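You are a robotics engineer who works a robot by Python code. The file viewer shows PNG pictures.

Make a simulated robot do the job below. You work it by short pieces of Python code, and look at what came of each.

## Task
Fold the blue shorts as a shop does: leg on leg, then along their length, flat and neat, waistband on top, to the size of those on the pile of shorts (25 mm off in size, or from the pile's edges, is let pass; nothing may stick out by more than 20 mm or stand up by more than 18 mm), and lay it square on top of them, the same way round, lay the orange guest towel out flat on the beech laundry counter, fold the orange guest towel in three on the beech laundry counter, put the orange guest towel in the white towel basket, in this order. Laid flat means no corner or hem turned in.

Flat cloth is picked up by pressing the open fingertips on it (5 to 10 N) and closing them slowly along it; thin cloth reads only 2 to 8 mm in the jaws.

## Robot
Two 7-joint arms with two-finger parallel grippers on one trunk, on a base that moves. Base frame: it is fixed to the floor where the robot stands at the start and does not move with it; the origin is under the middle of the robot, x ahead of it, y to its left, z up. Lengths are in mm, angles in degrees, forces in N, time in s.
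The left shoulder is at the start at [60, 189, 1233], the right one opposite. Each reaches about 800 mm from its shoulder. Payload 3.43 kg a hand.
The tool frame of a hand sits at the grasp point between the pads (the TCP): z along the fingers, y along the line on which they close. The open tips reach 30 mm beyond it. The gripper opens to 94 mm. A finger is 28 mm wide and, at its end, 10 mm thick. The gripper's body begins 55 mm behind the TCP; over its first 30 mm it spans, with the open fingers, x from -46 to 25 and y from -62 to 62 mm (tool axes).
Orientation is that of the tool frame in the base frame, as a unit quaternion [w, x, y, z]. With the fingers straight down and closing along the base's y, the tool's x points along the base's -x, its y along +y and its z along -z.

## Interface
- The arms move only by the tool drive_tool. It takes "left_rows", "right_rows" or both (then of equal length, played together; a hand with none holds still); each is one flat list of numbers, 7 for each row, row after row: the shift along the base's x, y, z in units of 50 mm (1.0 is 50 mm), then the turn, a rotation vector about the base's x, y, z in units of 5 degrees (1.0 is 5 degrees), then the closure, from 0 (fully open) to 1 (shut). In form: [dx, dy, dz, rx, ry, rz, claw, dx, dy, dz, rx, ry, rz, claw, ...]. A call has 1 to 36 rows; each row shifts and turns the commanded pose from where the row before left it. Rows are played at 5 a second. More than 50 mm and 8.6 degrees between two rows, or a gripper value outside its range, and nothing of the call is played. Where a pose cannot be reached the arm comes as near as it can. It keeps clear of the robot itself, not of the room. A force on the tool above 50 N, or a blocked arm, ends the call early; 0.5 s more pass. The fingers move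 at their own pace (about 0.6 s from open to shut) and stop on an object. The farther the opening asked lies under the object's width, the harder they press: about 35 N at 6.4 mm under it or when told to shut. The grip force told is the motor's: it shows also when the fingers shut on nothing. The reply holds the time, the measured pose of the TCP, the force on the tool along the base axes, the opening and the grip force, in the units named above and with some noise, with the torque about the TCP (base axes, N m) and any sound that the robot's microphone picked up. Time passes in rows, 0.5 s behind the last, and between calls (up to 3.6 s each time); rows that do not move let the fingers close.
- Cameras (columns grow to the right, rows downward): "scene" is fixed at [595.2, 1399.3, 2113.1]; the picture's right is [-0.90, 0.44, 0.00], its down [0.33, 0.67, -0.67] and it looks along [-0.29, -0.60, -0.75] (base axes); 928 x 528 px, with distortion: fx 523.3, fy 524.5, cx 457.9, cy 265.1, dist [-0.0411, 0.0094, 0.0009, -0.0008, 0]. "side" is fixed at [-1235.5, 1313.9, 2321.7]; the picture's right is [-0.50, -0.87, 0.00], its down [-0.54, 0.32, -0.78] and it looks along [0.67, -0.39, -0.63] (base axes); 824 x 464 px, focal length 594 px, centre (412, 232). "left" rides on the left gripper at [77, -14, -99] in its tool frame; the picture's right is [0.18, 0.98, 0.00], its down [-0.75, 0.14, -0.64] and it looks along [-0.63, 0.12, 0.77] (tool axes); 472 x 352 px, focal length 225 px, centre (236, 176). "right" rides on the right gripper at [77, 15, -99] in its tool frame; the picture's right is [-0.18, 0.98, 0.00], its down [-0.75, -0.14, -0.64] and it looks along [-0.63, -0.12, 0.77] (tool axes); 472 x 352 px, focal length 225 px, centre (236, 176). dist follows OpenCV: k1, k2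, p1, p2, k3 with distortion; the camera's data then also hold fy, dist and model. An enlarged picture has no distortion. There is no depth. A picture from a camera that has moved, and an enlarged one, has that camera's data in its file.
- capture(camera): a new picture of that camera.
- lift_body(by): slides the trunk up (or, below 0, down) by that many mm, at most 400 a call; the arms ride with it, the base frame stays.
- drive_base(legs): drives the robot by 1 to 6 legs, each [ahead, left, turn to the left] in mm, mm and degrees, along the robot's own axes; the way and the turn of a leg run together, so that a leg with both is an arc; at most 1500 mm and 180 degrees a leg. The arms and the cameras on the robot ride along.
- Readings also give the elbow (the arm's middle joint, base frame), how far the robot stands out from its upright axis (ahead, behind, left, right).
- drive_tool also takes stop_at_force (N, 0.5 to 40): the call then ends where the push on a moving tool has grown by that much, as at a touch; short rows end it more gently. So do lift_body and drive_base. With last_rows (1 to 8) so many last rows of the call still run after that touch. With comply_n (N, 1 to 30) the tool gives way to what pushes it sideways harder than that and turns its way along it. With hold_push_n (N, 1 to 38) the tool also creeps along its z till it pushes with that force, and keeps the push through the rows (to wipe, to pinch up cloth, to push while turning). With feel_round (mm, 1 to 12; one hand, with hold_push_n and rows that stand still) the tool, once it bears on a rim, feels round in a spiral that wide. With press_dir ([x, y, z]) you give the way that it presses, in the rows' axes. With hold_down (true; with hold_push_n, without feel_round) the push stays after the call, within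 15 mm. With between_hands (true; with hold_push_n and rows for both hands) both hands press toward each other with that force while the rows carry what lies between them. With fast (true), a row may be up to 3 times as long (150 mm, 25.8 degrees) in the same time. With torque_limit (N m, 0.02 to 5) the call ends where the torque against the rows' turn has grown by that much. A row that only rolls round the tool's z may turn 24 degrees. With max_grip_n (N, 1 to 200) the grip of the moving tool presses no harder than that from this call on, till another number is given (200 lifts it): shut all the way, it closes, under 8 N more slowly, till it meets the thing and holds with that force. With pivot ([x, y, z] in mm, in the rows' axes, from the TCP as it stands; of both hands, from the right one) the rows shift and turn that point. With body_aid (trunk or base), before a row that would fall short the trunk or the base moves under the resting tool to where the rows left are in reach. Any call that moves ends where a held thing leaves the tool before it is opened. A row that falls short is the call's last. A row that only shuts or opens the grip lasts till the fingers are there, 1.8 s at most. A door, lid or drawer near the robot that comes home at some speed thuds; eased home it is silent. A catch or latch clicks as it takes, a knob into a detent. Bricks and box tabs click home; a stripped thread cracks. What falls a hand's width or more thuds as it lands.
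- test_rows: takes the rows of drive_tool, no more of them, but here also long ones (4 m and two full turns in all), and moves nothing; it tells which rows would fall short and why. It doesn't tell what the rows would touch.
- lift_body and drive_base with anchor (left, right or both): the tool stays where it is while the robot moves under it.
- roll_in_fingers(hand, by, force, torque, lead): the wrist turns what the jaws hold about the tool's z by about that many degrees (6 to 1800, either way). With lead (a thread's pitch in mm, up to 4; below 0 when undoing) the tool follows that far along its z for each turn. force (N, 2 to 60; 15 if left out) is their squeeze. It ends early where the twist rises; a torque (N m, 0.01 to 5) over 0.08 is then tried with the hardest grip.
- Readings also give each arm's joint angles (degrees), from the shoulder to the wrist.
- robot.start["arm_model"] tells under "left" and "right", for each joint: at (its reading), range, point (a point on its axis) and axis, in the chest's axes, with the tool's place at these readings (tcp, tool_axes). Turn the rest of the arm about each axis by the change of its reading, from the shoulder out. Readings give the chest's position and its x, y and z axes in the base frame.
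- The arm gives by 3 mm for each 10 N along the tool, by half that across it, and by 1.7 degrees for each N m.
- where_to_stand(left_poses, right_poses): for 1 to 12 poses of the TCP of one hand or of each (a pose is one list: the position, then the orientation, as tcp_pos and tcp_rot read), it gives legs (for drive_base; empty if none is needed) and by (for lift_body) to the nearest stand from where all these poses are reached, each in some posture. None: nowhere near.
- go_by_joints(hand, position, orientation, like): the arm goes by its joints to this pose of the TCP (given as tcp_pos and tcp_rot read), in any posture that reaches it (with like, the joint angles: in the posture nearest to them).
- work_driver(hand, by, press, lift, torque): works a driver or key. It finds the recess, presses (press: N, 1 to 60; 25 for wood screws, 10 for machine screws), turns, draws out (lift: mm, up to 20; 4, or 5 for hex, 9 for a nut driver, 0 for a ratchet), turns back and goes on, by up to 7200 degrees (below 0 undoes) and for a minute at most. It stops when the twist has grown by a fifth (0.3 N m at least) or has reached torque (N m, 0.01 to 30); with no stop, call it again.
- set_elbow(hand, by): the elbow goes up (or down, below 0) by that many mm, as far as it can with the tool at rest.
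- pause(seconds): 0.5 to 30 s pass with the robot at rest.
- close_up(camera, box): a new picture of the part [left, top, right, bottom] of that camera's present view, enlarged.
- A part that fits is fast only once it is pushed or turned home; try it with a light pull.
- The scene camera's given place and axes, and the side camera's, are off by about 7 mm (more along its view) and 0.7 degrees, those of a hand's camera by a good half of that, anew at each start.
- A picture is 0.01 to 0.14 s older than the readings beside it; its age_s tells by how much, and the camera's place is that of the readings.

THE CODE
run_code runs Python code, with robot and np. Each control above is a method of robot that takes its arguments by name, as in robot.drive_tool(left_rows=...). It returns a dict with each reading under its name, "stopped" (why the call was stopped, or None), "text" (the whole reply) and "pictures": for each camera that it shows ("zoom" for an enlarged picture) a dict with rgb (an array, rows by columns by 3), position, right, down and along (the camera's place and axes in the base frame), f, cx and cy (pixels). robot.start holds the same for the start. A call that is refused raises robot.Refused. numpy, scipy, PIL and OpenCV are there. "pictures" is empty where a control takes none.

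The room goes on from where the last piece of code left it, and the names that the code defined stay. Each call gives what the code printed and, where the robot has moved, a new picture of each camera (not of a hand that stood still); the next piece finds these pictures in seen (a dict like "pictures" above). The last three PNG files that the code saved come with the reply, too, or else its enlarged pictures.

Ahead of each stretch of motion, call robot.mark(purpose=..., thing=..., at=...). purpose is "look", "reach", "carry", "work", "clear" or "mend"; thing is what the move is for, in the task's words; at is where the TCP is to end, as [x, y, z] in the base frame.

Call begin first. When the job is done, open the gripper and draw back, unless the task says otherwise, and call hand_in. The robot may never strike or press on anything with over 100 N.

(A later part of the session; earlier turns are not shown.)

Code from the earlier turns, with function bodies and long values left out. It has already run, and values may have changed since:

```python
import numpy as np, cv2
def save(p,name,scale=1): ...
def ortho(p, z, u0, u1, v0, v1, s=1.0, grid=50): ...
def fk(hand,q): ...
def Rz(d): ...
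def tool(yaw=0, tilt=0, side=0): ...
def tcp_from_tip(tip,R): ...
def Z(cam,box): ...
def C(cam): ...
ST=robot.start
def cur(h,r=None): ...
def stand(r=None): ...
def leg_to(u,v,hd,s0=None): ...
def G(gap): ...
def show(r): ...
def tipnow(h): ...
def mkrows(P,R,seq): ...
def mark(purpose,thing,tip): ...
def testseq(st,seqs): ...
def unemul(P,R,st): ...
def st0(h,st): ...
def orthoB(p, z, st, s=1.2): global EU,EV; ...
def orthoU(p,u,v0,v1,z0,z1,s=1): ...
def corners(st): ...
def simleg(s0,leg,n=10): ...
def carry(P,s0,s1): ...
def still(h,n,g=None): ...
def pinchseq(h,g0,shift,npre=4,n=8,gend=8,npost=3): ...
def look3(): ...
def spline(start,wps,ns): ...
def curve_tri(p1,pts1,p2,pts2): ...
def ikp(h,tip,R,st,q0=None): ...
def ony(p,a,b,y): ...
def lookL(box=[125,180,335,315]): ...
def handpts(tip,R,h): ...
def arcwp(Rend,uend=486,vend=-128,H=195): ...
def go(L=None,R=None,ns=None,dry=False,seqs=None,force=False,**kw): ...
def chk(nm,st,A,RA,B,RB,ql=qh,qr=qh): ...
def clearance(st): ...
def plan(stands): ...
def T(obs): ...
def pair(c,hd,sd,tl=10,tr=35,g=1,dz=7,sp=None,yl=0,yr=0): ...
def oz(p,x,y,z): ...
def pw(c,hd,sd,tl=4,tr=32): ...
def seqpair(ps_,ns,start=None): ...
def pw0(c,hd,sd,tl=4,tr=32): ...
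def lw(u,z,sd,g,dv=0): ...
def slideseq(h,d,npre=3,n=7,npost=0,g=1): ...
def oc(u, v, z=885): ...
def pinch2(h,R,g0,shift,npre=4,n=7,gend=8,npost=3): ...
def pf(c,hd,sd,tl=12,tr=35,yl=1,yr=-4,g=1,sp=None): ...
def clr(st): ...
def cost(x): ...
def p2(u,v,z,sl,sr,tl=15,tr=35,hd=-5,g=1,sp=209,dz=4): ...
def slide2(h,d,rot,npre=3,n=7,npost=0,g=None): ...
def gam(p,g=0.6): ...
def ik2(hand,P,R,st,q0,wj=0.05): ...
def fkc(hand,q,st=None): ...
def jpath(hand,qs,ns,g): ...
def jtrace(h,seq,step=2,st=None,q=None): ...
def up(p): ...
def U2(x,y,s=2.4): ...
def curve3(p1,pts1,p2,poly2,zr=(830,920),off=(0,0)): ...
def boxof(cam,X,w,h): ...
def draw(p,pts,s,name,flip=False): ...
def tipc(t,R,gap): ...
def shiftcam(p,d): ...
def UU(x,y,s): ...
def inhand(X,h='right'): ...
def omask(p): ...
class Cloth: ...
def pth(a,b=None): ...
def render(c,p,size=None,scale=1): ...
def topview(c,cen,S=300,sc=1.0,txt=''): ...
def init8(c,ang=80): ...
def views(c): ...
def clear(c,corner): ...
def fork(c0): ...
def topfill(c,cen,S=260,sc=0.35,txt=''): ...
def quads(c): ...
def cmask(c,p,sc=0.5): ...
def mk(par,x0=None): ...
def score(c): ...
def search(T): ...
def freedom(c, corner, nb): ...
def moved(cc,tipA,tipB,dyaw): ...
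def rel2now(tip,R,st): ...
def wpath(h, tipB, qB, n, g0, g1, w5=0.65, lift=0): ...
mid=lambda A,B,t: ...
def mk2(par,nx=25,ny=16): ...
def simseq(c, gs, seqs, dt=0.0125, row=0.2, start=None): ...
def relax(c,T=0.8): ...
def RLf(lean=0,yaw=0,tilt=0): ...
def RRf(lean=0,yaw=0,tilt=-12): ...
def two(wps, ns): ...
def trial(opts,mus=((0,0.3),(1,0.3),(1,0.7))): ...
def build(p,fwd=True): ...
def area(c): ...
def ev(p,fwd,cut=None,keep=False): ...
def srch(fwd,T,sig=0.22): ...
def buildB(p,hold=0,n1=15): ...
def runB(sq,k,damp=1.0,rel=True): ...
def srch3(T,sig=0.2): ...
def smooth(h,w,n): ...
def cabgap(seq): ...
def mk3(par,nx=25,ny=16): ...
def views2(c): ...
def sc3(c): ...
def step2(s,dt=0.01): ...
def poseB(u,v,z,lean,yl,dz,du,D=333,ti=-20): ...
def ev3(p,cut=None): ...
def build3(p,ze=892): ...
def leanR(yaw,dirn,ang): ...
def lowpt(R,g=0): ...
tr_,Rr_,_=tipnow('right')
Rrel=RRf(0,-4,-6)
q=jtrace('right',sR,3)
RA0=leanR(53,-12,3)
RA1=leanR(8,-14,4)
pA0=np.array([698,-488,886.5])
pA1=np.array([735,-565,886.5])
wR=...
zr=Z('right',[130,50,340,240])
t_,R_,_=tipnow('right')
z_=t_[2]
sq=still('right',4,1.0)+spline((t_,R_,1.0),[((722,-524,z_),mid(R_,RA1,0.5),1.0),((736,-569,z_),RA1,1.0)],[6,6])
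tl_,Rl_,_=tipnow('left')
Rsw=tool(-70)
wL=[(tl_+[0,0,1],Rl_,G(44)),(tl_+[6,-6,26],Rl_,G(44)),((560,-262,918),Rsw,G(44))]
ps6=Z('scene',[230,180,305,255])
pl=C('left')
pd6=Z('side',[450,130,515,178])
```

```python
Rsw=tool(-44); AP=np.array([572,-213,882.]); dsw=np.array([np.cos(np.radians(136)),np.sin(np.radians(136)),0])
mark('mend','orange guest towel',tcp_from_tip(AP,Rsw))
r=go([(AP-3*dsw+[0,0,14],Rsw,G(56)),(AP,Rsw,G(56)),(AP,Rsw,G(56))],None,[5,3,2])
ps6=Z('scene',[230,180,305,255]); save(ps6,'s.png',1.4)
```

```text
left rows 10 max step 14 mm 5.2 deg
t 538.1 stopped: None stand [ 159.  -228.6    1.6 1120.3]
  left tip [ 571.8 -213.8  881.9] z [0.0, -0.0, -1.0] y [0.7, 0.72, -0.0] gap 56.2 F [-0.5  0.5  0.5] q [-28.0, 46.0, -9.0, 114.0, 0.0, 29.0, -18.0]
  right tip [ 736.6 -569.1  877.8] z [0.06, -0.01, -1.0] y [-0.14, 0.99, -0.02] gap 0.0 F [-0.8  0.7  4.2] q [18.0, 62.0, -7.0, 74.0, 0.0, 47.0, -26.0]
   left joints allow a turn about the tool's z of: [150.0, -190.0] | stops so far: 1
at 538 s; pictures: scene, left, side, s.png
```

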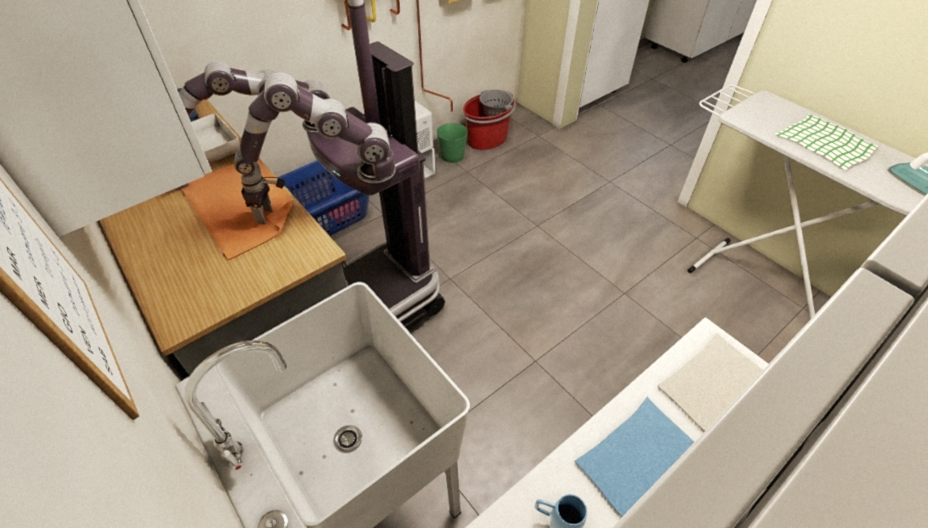

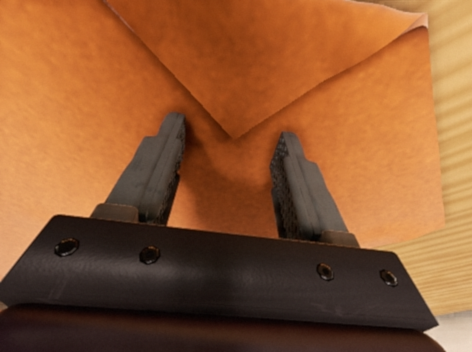

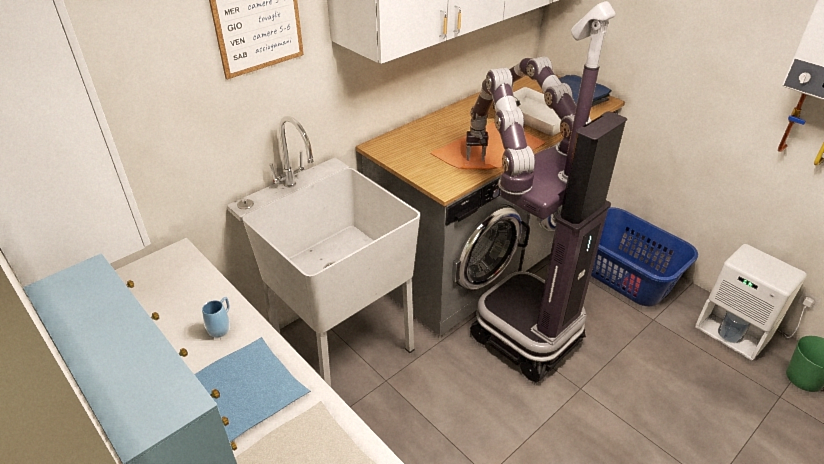

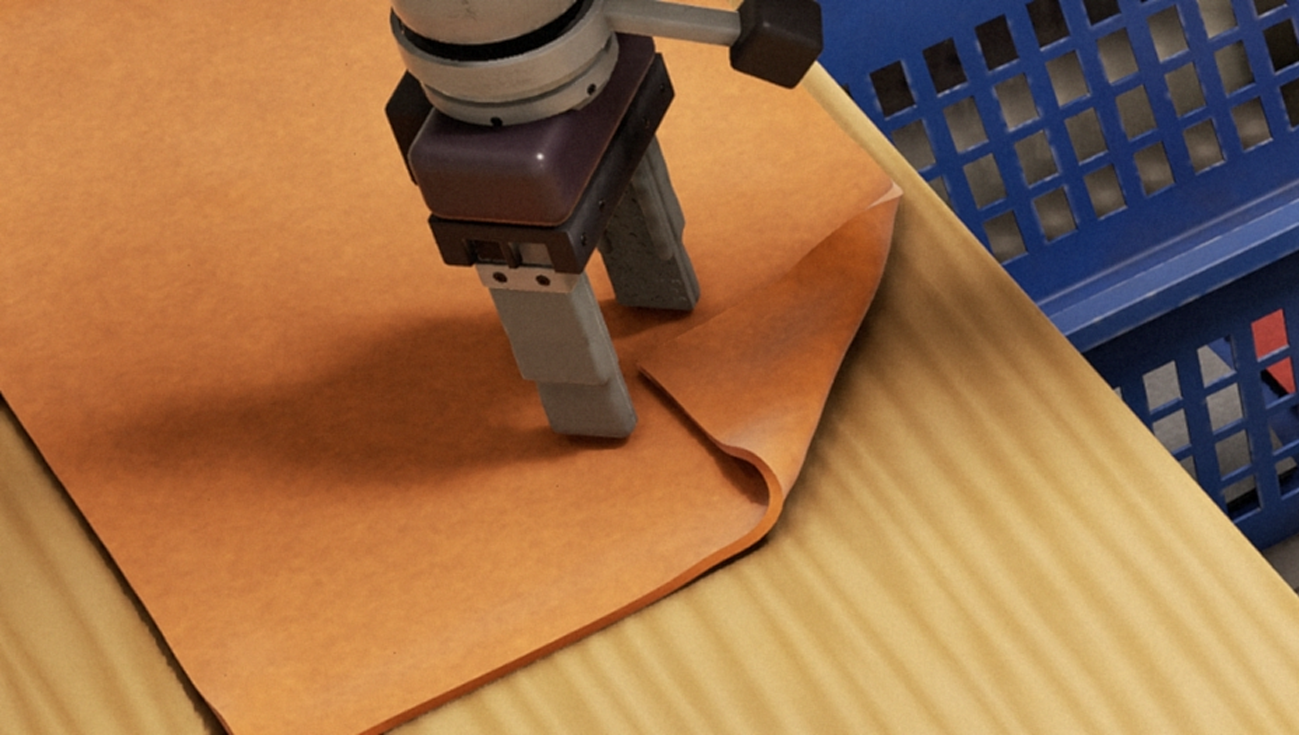

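```python
A0=np.array([572,-213,881.3])
wL=[(A0+dsw*20,Rsw,G(56)),(A0+dsw*105,Rsw,G(50)),(A0+dsw*168,Rsw,G(16)),(A0+dsw*182+[0,0,28],Rsw,G(16))]
mark('mend','orange guest towel',tcp_from_tip(A0+dsw*168,Rsw))
jtrace('left',spline(tipnow('left'),wL,[3,6,5,3]),4)
r=go(wL,None,[3,6,5,3])
ps6=Z('scene',[180,145,310,265]); save(ps6,'s.png',1.5); save(ortho(ps6,880,420,860,-640,-40,1.6),'o.png')
```

```text
left 4 0.0 [-26, 43, -8, 121, 0, 25, -19]
left 8 0.0 [-23, 38, -8, 134, 0, 16, -23]
left 12 0.0 [-18, 34, -7, 145, 0, 8, -28]
left 16 0.0 [-14, 21, 4, 145, 0, 9, -31]
left 17 0.0 [-14, 19, 5, 145, 0, 11, -32]
left rows 17 max step 16 mm 0.1 deg
t 542.5 stopped: None stand [ 159.  -228.6    1.6 1116.6]
  left tip [440.9 -87.  909. ] z [0.0, 0.0, -1.0] y [0.7, 0.72, 0.0] gap 14.4 F [-0.4  0.4  0.4] q [-14.0, 12.0, 14.0, 140.0, -0.0, 13.0, -31.0]
  right tip [ 736.6 -569.   877.8] z [0.06, -0.01, -1.0] y [-0.14, 0.99, -0.02] gap 0.0 F [-0.5  0.   4.2] q [18.0, 64.0, -12.0, 77.0, 0.0, 47.0, -25.0]
   left joints allow a turn about the tool's z of: [140.0, -200.0] | stops so far: 1
at 543 s; pictures: scene, left, side, s.png, o.png
```

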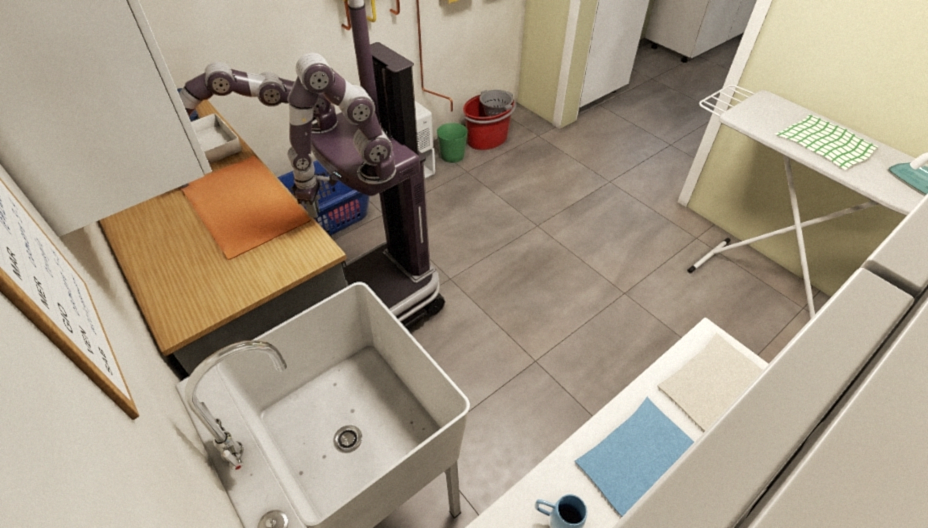

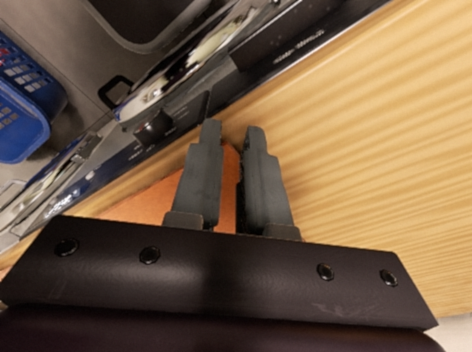

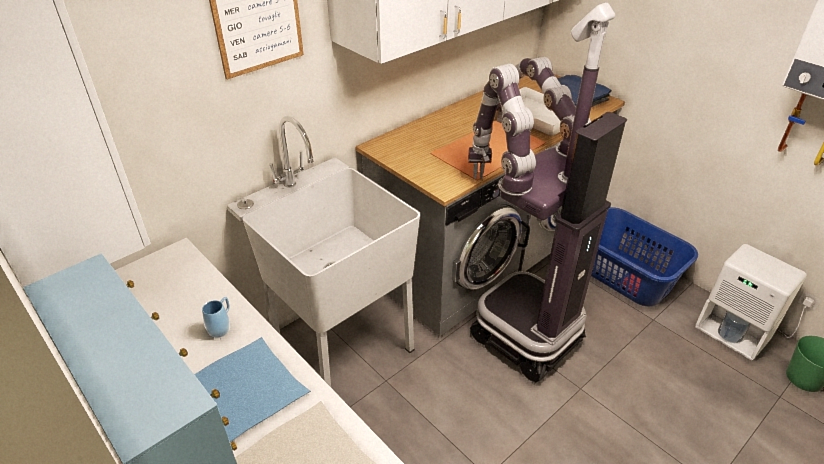

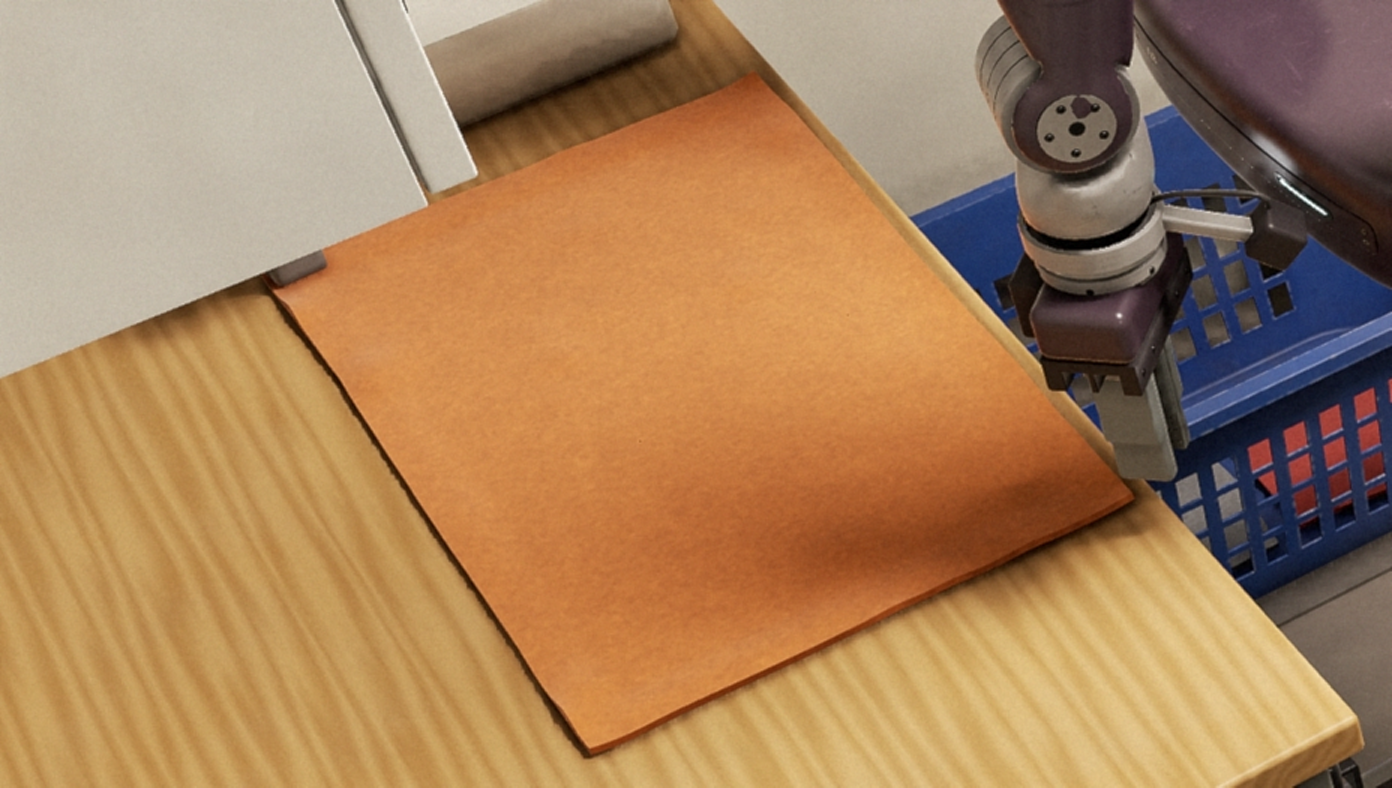

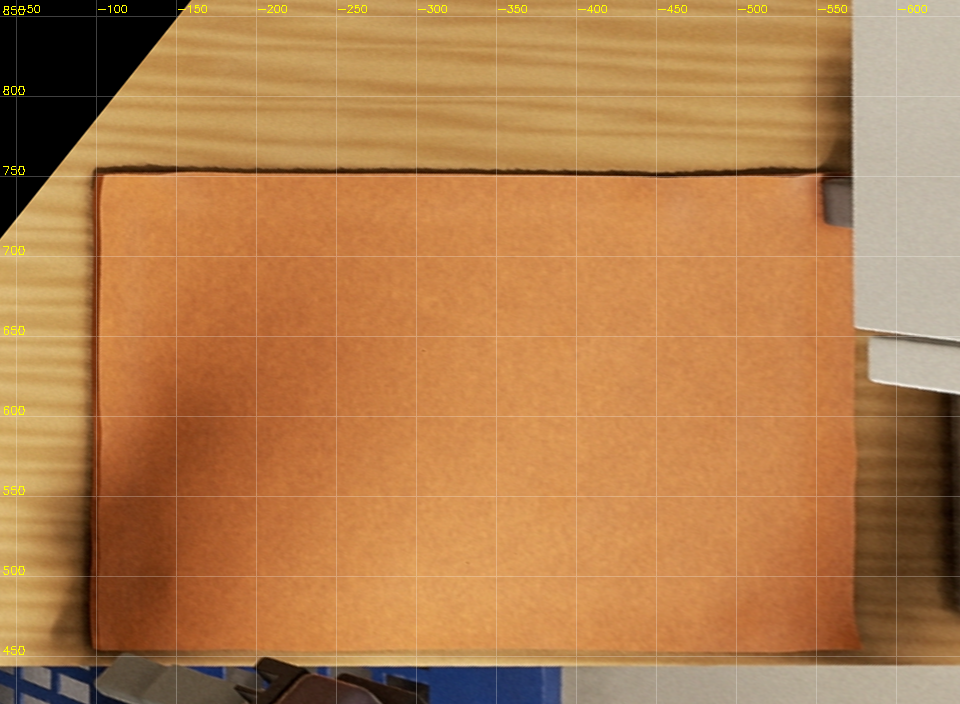

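```python
def links(h,q,st):
    a,b,pts=fk(h,q); Cc=Rz(st[2]); o=np.array([st[0],st[1],st[3]])
    return np.array([Cc@np.array(p)+o for p in pts]),Cc@a+o,Cc@b
q=np.array(ST['left_joint angles'],float); print(links('left',q,stand()))
```

```text
(array([[ 212.8,  -37.6, 1016.9],
       [ 212.7,  -37.5, 1116.9],
       [ 245.6,  -44.7, 1272.1],
       [ 344.3,  -66.6, 1399.3],
       [ 397.1,  -78.3, 1323.4],
       [ 439.5,  -87.7, 1144.7],
       [ 439.8,  -87.8, 1074.7]]), array([440.4, -87.8, 939.7]), array([[-0.7,  0.7,  0. ],
       [ 0.7,  0.7, -0. ],
       [-0. ,  0. , -1. ]]))
at 543 s; pictures: none, as the robot has not moved
```

```python
def body(h,q,st):
    pts,P,R=links(h,q,st); S_=[]
    for a,b in zip(pts[1:-1],pts[2:]): S_+=[(*(a+(b-a)*t),52) for t in np.linspace(0,1,5)]
    S_+=[(*(P+R@[x,y,z]),r_) for x,y,z,r_ in ((0,0,-135,45),(-10,28,-80,38),(-10,-28,-80,38),(80,0,-105,28),(0,0,0,18))]
    return np.array(S_)
def armgap(qL,qR,st):
    A,B=body('left',qL,st),body('right',qR,st); return (np.linalg.norm(A[:,None,:3]-B[None,:,:3],axis=2)-A[:,None,3]-B[None,:,3]).min()
def scan(st,far,vs,tf=15,tn=0,uf=712,un=494,yf=0,yn=0):
    near='left' if far=='right' else 'right'; qs={'left':np.array([-20,45,0,100,0,30,0.]),'right':np.array([20,45,0,100,0,30,0.])}; out=[]
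    for v,z in vs:
        es=[]
        for h,u,R in ((far,uf,tool(0,tf)@Rz(yf)),(near,un,tool(0,tn)@Rz(yn))):
            e,qs[h]=ik2(h,tcp_from_tip((u,v,z),R),R,st,qs[h]); es.append(e)
        out.append('e%d gap%d j6 %d/%d j4 %d/%d'%(max(es),armgap(qs['left'],qs['right'],st),qs[far][5],qs[near][5],qs[far][3],qs[near][3]))
    print(np.round(st).astype(int).tolist(),far,' | '.join(out))
F1=[(-112,880),(-254,965),(-372,888)]; F2=[(-562,880),(-415,970),(-292,893)]
for far in ('left','right'):
    scan(stand(),far,F1); scan((159,-229,0,1117),far,F2)
for sv in (-330,-380,-430,-480):
    for far in ('left','right'): scan((159,sv,0,1117),far,F2)
```

```text
[159, -229, 2, 1117] left e0 gap0 j6 21/30 j4 96/106 | e0 gap0 j6 41/33 j4 81/127 | e0 gap1 j6 47/12 j4 58/137
[159, -229, 0, 1117] left e62 gap0 j6 52/16 j4 28/129 | e16 gap2 j6 52/31 j4 60/135 | e0 gap3 j6 35/17 j4 83/131
[159, -229, 2, 1117] right e0 gap4 j6 39/13 j4 70/133 | e0 gap2 j6 35/37 j4 91/118 | e0 gap0 j6 19/36 j4 100/98
[159, -229, 0, 1117] right e25 gap-12 j6 24/52 j4 93/60 | e0 gap-2 j6 31/52 j4 98/93 | e0 gap4 j6 24/27 j4 94/119
[159, -330, 0, 1117] left e18 gap9 j6 52/11 j4 44/136 | e0 gap1 j6 47/32 j4 77/131 | e0 gap4 j6 25/25 j4 96/119
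[159, -330, 0, 1117] right e0 gap-10 j6 19/47 j4 99/78 | e0 gap0 j6 34/42 j4 95/109 | e0 gap3 j6 32/19 j4 83/128
[159, -380, 0, 1117] left e0 gap4 j6 52/11 j4 49/137 | e0 gap0 j6 42/34 j4 83/126 | e0 gap6 j6 23/30 j4 98/111
[159, -380, 0, 1117] right e0 gap-6 j6 18/40 j4 99/91 | e0 gap0 j6 36/38 j4 90/117 | e0 gap2 j6 38/16 j4 74/133
[159, -430, 0, 1117] left e0 gap2 j6 43/12 j4 64/135 | e0 gap0 j6 38/37 j4 88/120 | e0 gap0 j6 21/35 j4 99/101
[159, -430, 0, 1117] right e0 gap0 j6 19/33 j4 98/102 | e0 gap0 j6 40/35 j4 85/124 | e0 gap2 j6 45/14 j4 63/136
[159, -480, 0, 1117] left e0 gap0 j6 36/14 j4 75/132 | e0 gap0 j6 35/40 j4 93/113 | e0 gap-6 j6 20/42 j4 99/90
[159, -480, 0, 1117] right e0 gap4 j6 21/27 j4 96/111 | e0 gap0 j6 45/33 j4 77/129 | e3 gap6 j6 52/13 j4 52/137
at 543 s; pictures: none, as the robot has not moved
```

```python
UF,UN=716,490; RF=tool(0,12); RN=tool(0,4)
tl_,Rl_,_=tipnow('left'); tr_,Rr_,_=tipnow('right')
wL=[((500,-92,935),mid(Rl_,RF,0.3),G(30)),((690,-112,925),RF,G(46)),((UF,-113,903),RF,G(46))]
wR=[(tr_+[-6,8,40],Rr_,1.0),((560,-290,945),mid(Rr_,RN,0.7),G(46)),((UN,-113,903),RN,G(46))]
NS={'left':[4,8,7],'right':[3,9,7]}
sL=spline(tipnow('left'),wL,NS['left']); sR=spline(tipnow('right'),wR,NS['right'])
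def gaps(sL,sR,st=None,q=None):
    st=stand() if st is None else st; q={h:np.array(ST[h+'_joint angles'],float) for h in ('left','right')} if q is None else dict(q); o=[]
    for a,b in zip(sL,sR):
        e1,q['left']=ik2('left',a[0],a[1],st,q['left']); e2,q['right']=ik2('right',b[0],b[1],st,q['right']); o.append((int(armgap(q['left'],q['right'],st)),int(q['left'][5]),int(q['right'][5]),int(max(e1,e2))))
    print('gap,j6L,j6R,err',o[1::2]); return q
qq=gaps(sL,sR); go(wL,wR,NS,dry=True)
# fold paths on the model
def flat(Lb,ks,mu,nx=33,ny=13):
    c=Cloth(Lb,a=0.474,b=0.298,nx=nx,ny=ny,ks=ks,mu=mu,mus=0.4,th=0.0085); c.x=np.c_[0.454+c.X[:,1],-0.1-c.X[:,0],np.full(c.N,0.8775)]; c.table=0.875; c.damp=1; return c
def arc(x0,x1,zend,H,n,shape=1.0):
    o=[]
    for k in range(1,n+1):
        t=k/n; t=0.35*t+0.65*t*t*(3-2*t); th=np.pi*t; x=(1-np.cos(th))/2; x=shape*x+(1-shape)*t
        o.append((x0+(x1-x0)*x,880+(zend-880)*t+H*np.sin(th)))
    return o
for H,shape in ((70,0.5),(90,0.5),(105,0.5),(90,1.0)):
    res=[]
    for Lb,mu in ((0.015,0.25),(0.018,0.25),(0.015,0.5)):
        c=flat(Lb,0.02,mu); ids=c.I[2,[1,2,10,11]]; g=c.grab(ids,(600,-130,880),np.eye(3))
        sq=[(np.array([600,v,z-30]),np.eye(3),1) for v,z in arc(-130,-377,888,H,16,shape)]
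        simseq(c,[g],[sq],0.0125,start=[(np.array([600,-130,880.]),np.eye(3))]); res.append((int(c.x[c.I[-1],1].mean()*1e3+574),int(c.x[:,1].max()*1e3),int(c.x[c.I[0],1].mean()*1e3)))
    print(H,shape,res)
```

```text
gap,j6L,j6R,err [(273, 17, 49, 0), (273, 20, 48, 0), (268, 22, 42, 0), (200, 25, 35, 0), (120, 29, 30, 0), (85, 29, 28, 0), (42, 30, 28, 0), (28, 31, 28, 0), (8, 31, 28, 0)]
{'left': [29.6, 4.0], 'right': [45.9, 0.6]} every row is in reach
70 0.5 [(-8, -258, -349), (-9, -257, -405), (-2, -257, -349)]
90 0.5 [(-7, -257, -349), (-7, -258, -349), (-2, -257, -348)]
105 0.5 [(-7, -257, -349), (-4, -255, -405), (-1, -258, -348)]
90 1.0 [(0, -257, -349), (1, -258, -406), (0, -258, -349)]
at 543 s; pictures: scene, side
```

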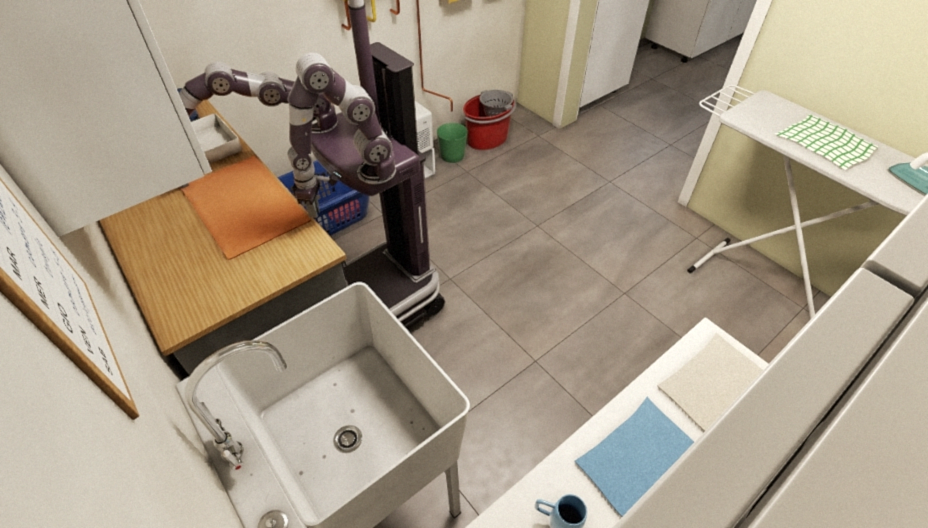

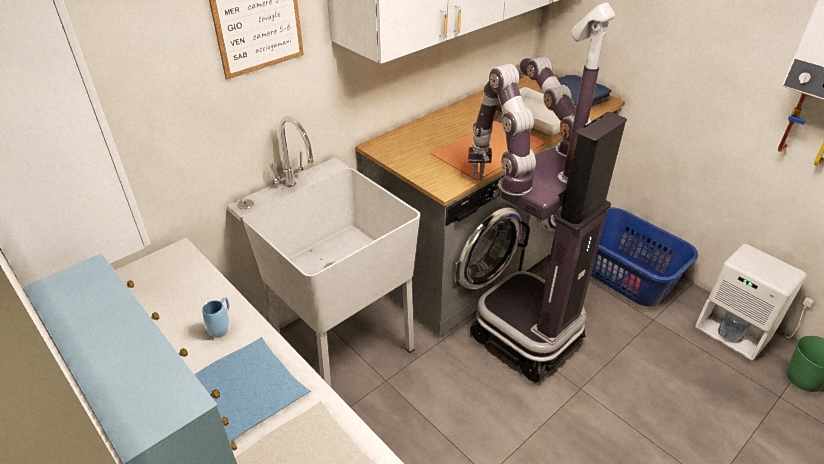

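```python
mark('reach','orange guest towel',tcp_from_tip((UF,-113,882),RF))
r=go(wL,wR,NS)
pl=C('left'); pr=C('right'); ps6=Z('scene',[170,145,320,275]); save(ps6,'s.png',1.4)
save(np.hstack([ortho(p,879,420,800,-260,-40,2,grid=20) for p in (ps6,pl,pr)]),'o.png')
```

```text
left rows 19 max step 30 mm 4.0 deg
right rows 19 max step 46 mm 0.6 deg
t 547.5 stopped: None stand [ 159.  -228.6    1.6 1116.7]
  left tip [ 716.2 -112.7  902.7] z [0.2, -0.0, -0.98] y [0.0, 1.0, -0.0] gap 46.4 F [-0.5  0.4  0.8] q [-11.0, 45.0, 3.0, 90.0, -4.0, 31.0, 13.0]
  right tip [ 490.1 -113.2  900.1] z [0.07, 0.0, -1.0] y [-0.0, 1.0, -0.0] gap 45.6 F [-0.3 -0.5 -0.1] q [-49.0, 37.0, 1.0, 111.0, -7.0, 29.0, 56.0]
   left joints allow a turn about the tool's z of: [180.0, -160.0] | right joints allow a turn about the tool's z of: [110.0, -230.0] | stops so far: 1
at 548 s; pictures: scene, right, left, side, s.png, o.png
```

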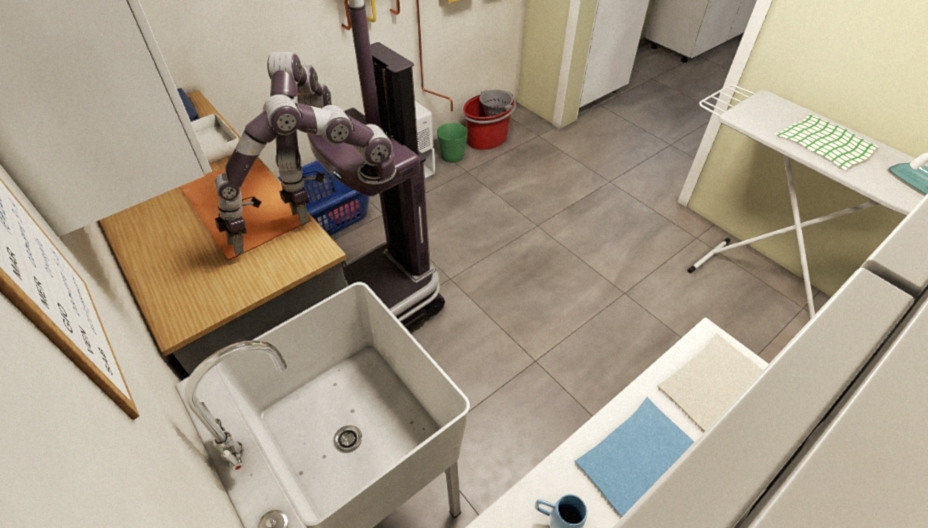

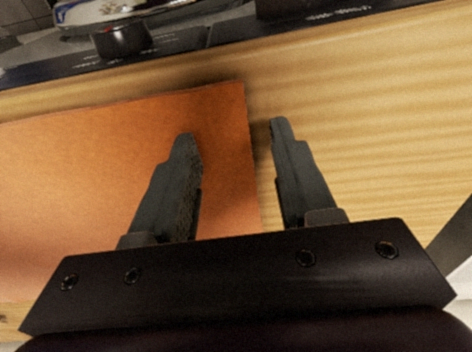

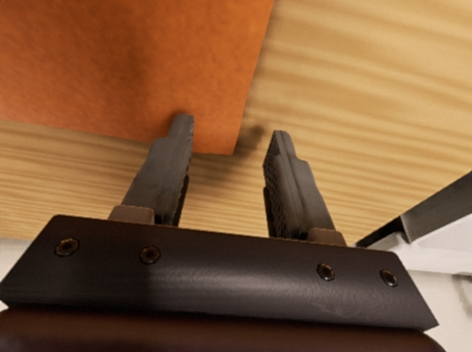

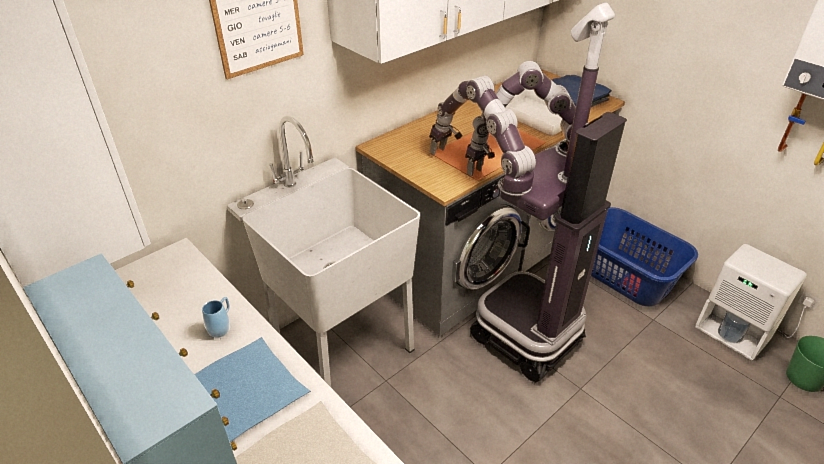

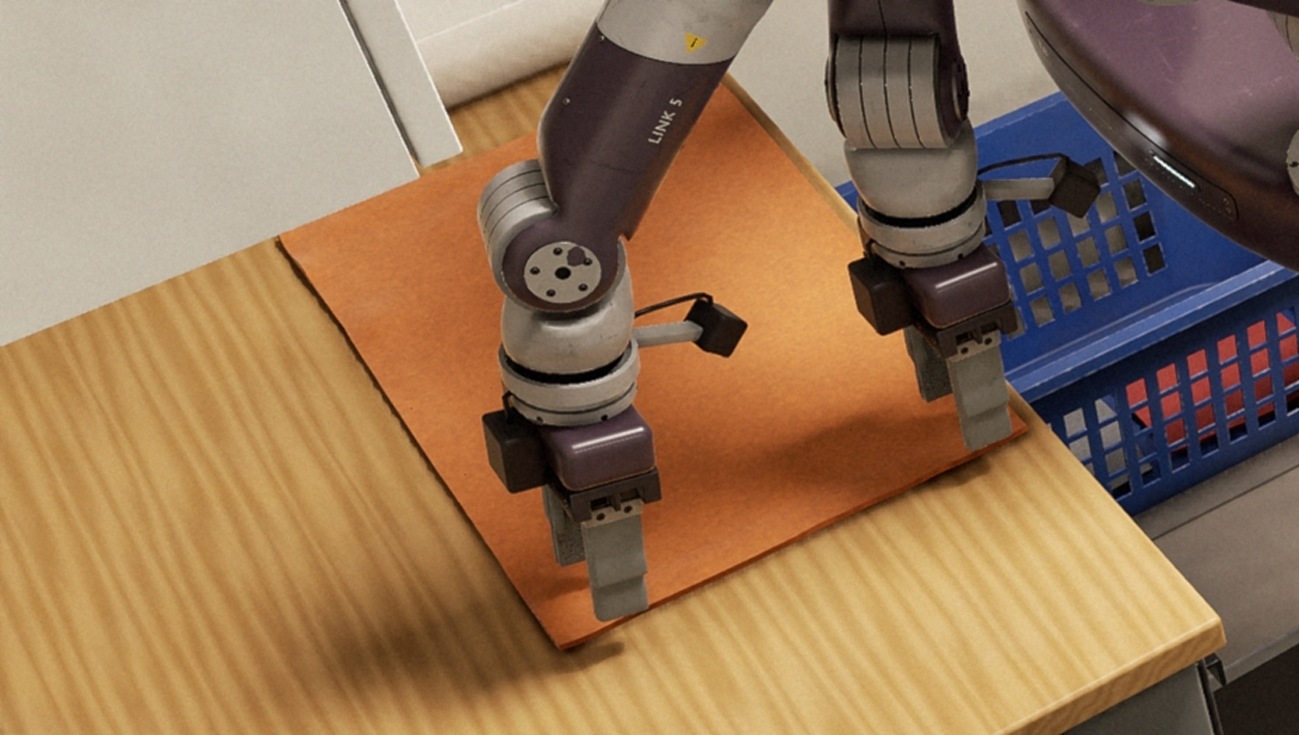

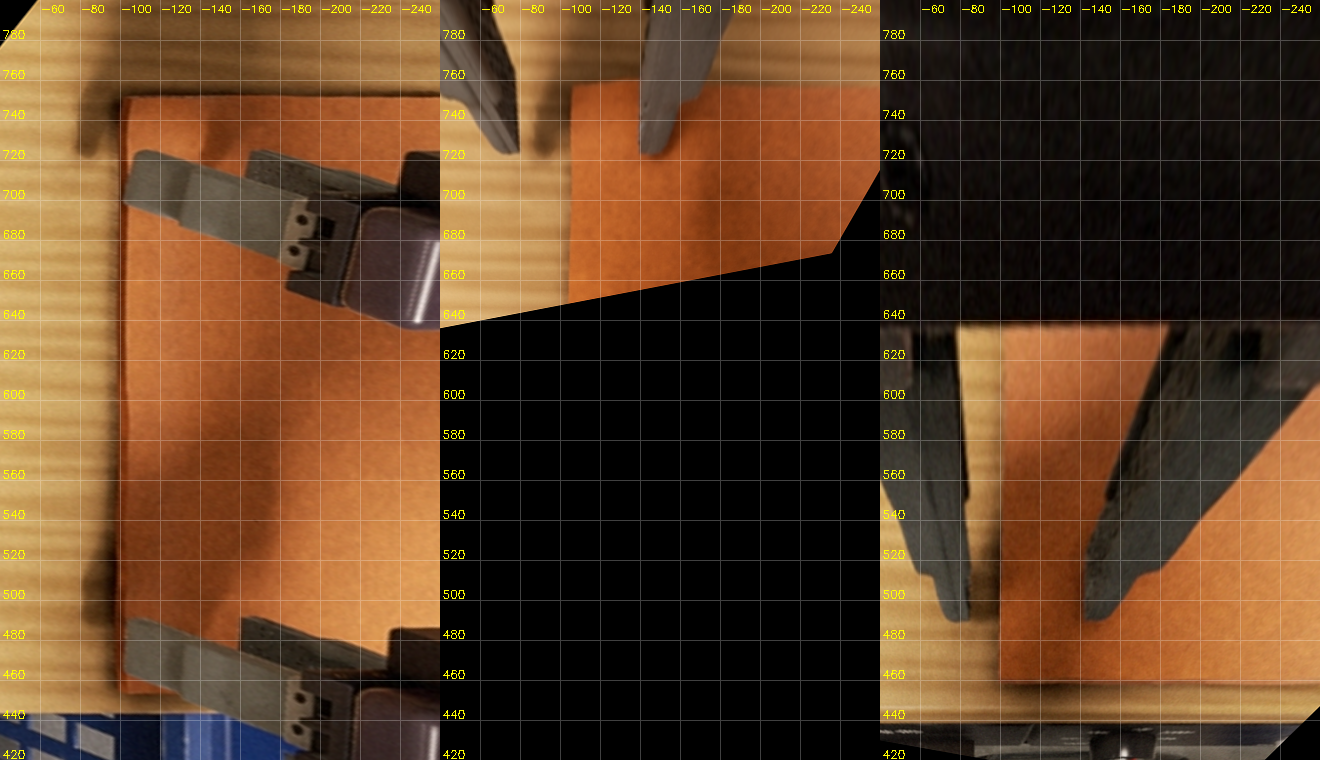

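```python
mark('reach','orange guest towel',tcp_from_tip((719,-116,882),RF))
r=go([((719,-116,883.5),RF,G(46))],[((494,-113,881.5),RN,G(46))],[3])
sh=np.array([0,6,0.])
r=go(seqs={h:pinchseq(h,46,sh,npre=4,n=7,gend=10,npost=3) for h in ('left','right')},hold_push_n=6,press_dir=[0,0,-1])
ps6=Z('scene',[170,145,320,275]); save(ps6,'s.png',1.4); save(ortho(ps6,879,420,860,-640,-40,1.6),'o.png')
```

```text
left rows 3 max step 8 mm 0.1 deg
right rows 3 max step 8 mm 0.1 deg
t 548.6 stopped: None stand [ 159.  -228.6    1.6 1116.7]
  left tip [ 718.9 -115.9  883.2] z [0.21, -0.0, -0.98] y [0.0, 1.0, -0.0] gap 46.4 F [-0.5  0.3  0.4] q [-11.0, 47.0, 4.0, 89.0, -4.0, 28.0, 13.0]
  right tip [ 493.9 -112.6  881.4] z [0.07, -0.0, -1.0] y [0.01, 1.0, -0.0] gap 45.6 F [-0.3 -0.6  0. ] q [-48.0, 39.0, 2.0, 110.0, -7.0, 27.0, 56.0]
   left joints allow a turn about the tool's z of: [180.0, -150.0] | right joints allow a turn about the tool's z of: [110.0, -230.0] | stops so far: 1
left rows 14 max step 1 mm 0.0 deg
right rows 14 max step 1 mm 0.0 deg
t 552.5 stopped: None stand [ 159.  -228.6    1.6 1116.7]
  left tip [ 718.9 -110.9  879.4] z [0.21, -0.01, -0.98] y [-0.0, 1.0, -0.01] gap 4.3 F [0.3 0.  4.6] q [-11.0, 47.0, 4.0, 89.0, -3.0, 27.0, 12.0]
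  right tip [ 493.6 -107.   878.2] z [0.07, -0.01, -1.0] y [-0.0, 1.0, -0.01] gap 5.5 F [-0.2 -2.8  6.7] q [-49.0, 40.0, 2.0, 108.0, -7.0, 27.0, 57.0]
   left joints allow a turn about the tool's z of: [180.0, -160.0] | right joints allow a turn about the tool's z of: [110.0, -230.0] | stops so far: 1
at 553 s; pictures: scene, right, left, side, s.png, o.png
```

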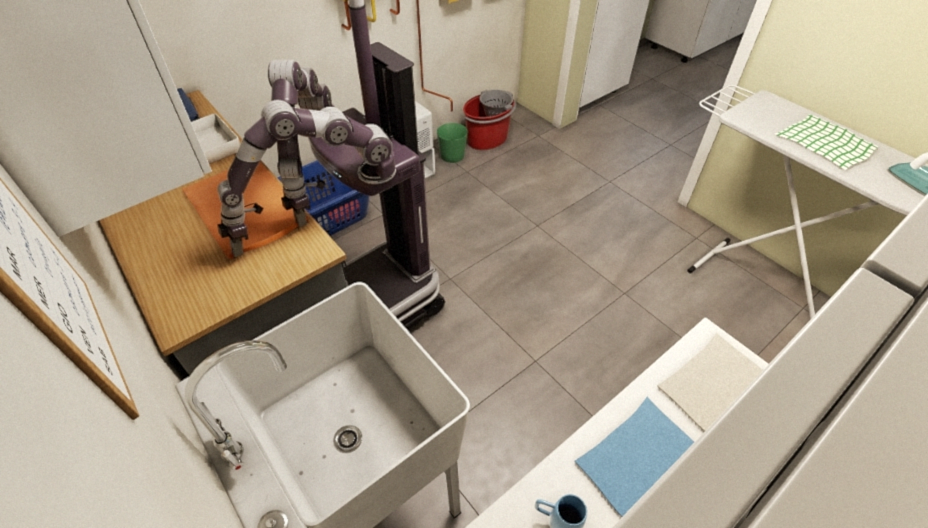

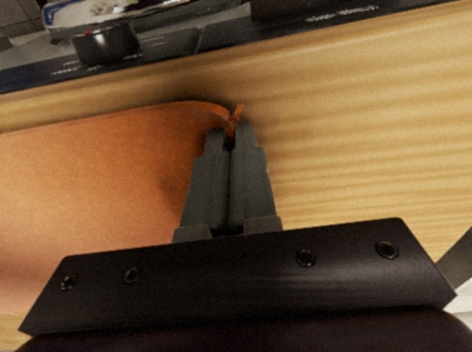

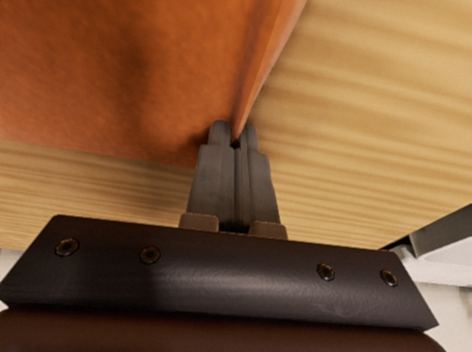

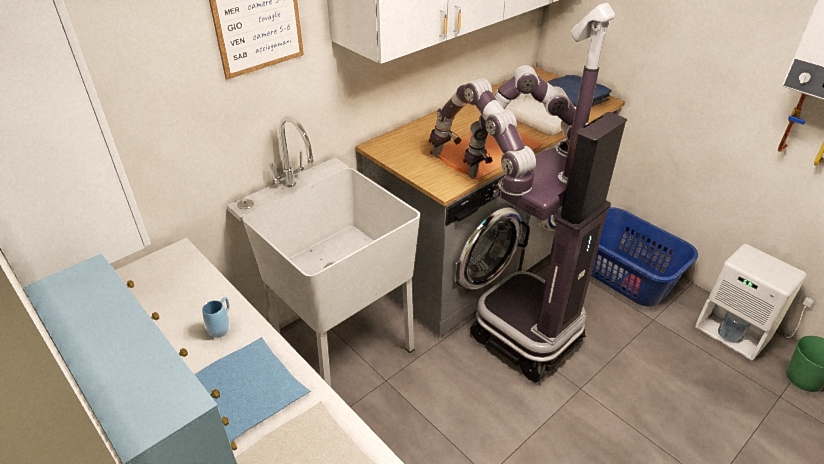

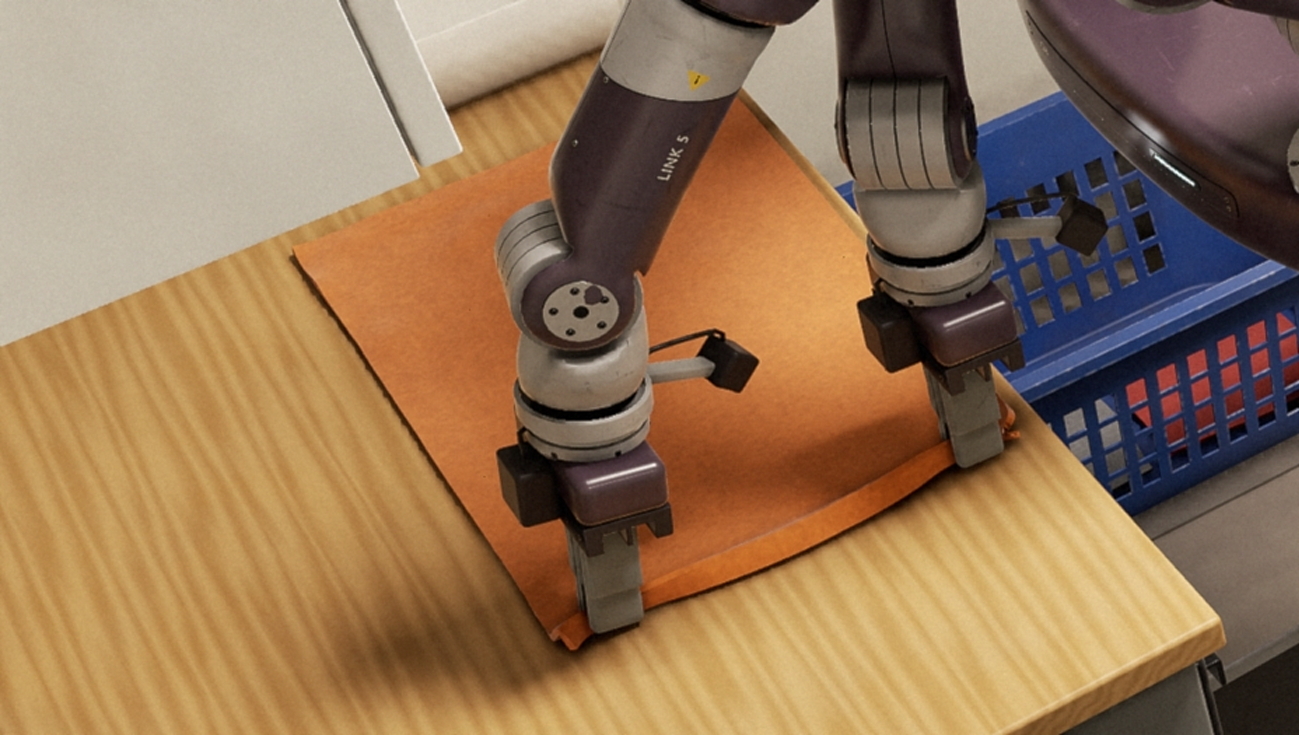

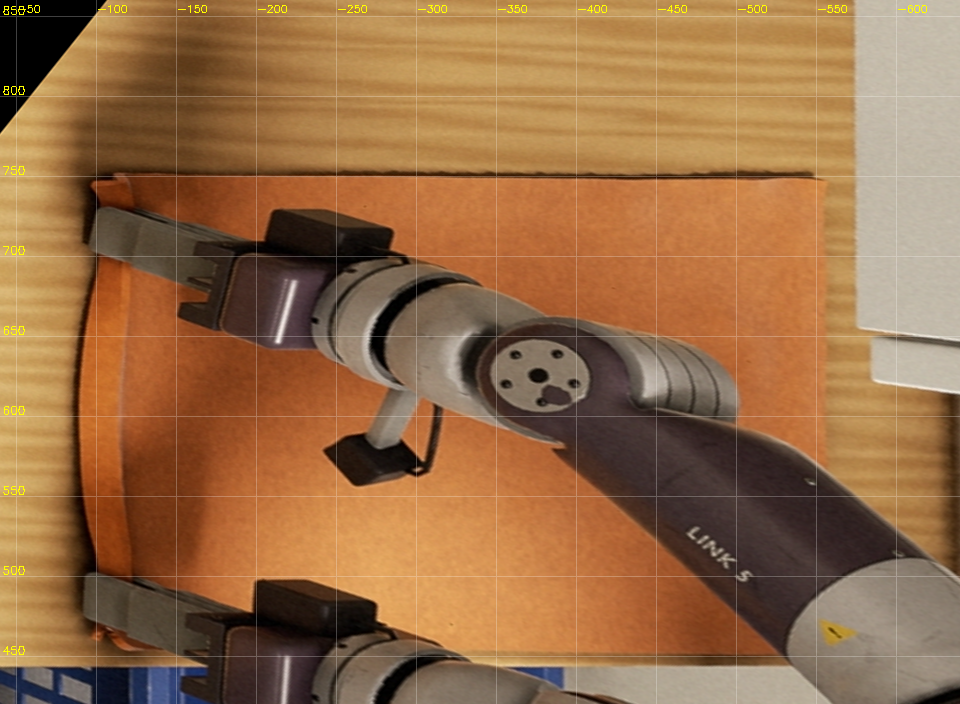

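```python
def foldseq(h,dv,dz,H,n,Rend=None,du=0):
    P,R=cur(h); t0_=P+30*R[:,2]; Rend=R if Rend is None else Rend; o=[]
    for k in range(1,n+1):
        t=k/n; t=0.35*t+0.65*t*t*(3-2*t); th=np.pi*t; x=0.9*(1-np.cos(th))/2+0.1*t; Rk=mid(R,Rend,x)
        o.append((t0_+[du*x,dv*x,dz*t+H*np.sin(th)]-30*Rk[:,2],Rk,1.0))
    return o
SQ={'left':foldseq('left',-248,10,92,18,tool(0,13,-4)),'right':foldseq('right',-248,10,92,18,tool(0,3,-4))}
gaps(SQ['left'],SQ['right']); go(seqs=SQ,dry=True)
```

```text
gap,j6L,j6R,err [(-4, 29, 29, 0), (2, 33, 32, 0), (5, 38, 34, 0), (5, 43, 35, 0), (9, 46, 33, 0), (12, 48, 27, 0), (13, 48, 20, 0), (13, 46, 14, 0), (10, 45, 11, 0)]
{'left': [27.3, 0.4], 'right': [27.3, 0.4]} every row is in reach
at 553 s; pictures: scene, side
```

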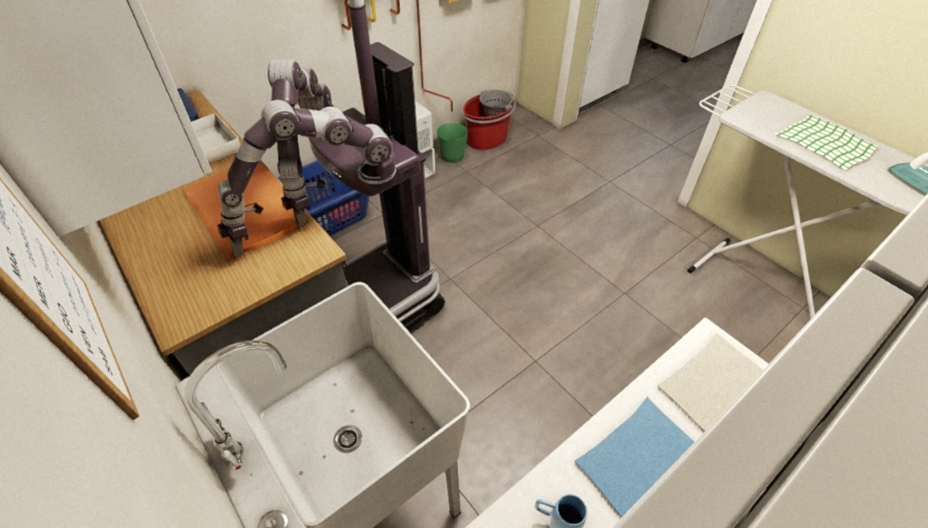

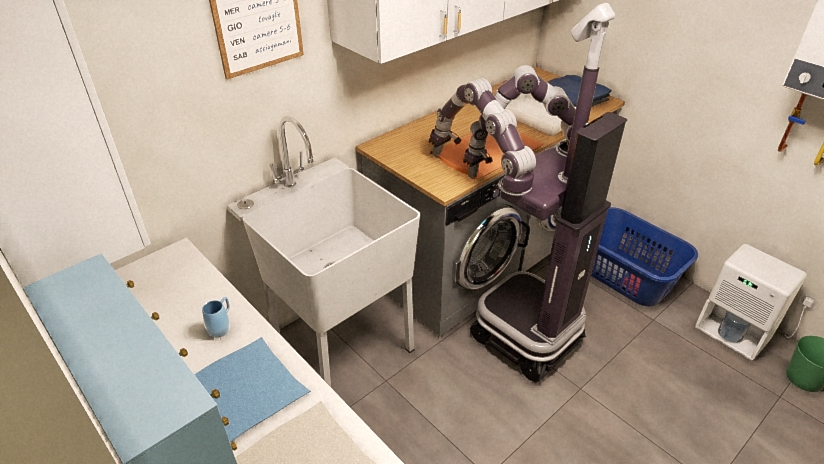

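```python
SQ={'left':foldseq('left',-248,10,92,18,tool(0,13,0)),'right':foldseq('right',-248,10,92,18,tool(0,2,0))}
mark('work','orange guest towel',SQ['left'][-1][0])
r=go(seqs=SQ)
ps6=Z('scene',[170,140,310,250]); save(ps6,'s.png',1.4); pl=C('left'); pr=C('right'); save(np.hstack([ortho(p,882,420,800,-600,-180,1.3) for p in (ps6,pl,pr)]),'o.png')
```

```text
left rows 18 max step 28 mm 0.1 deg
right rows 18 max step 28 mm 0.2 deg
t 556.5 stopped: None stand [ 159.  -228.6    1.6 1120.3]
  left tip [ 719.3 -360.1  887.8] z [0.22, 0.0, -0.98] y [-0.0, 1.0, 0.0] gap 4.3 F [-0.9 -0.3  1.6] q [-37.0, 68.0, -4.0, 55.0, -10.0, 51.0, 41.0]
  right tip [ 493.9 -356.1  886.3] z [0.03, 0.0, -1.0] y [-0.0, 1.0, 0.0] gap 5.1 F [0.7 0.4 2. ] q [-11.0, 22.0, 12.0, 134.0, -2.0, 10.0, 14.0]
   left joints allow a turn about the tool's z of: [210.0, -130.0] | right joints allow a turn about the tool's z of: [160.0, -190.0] | stops so far: 1
at 557 s; pictures: scene, right, left, side, s.png, o.png
```

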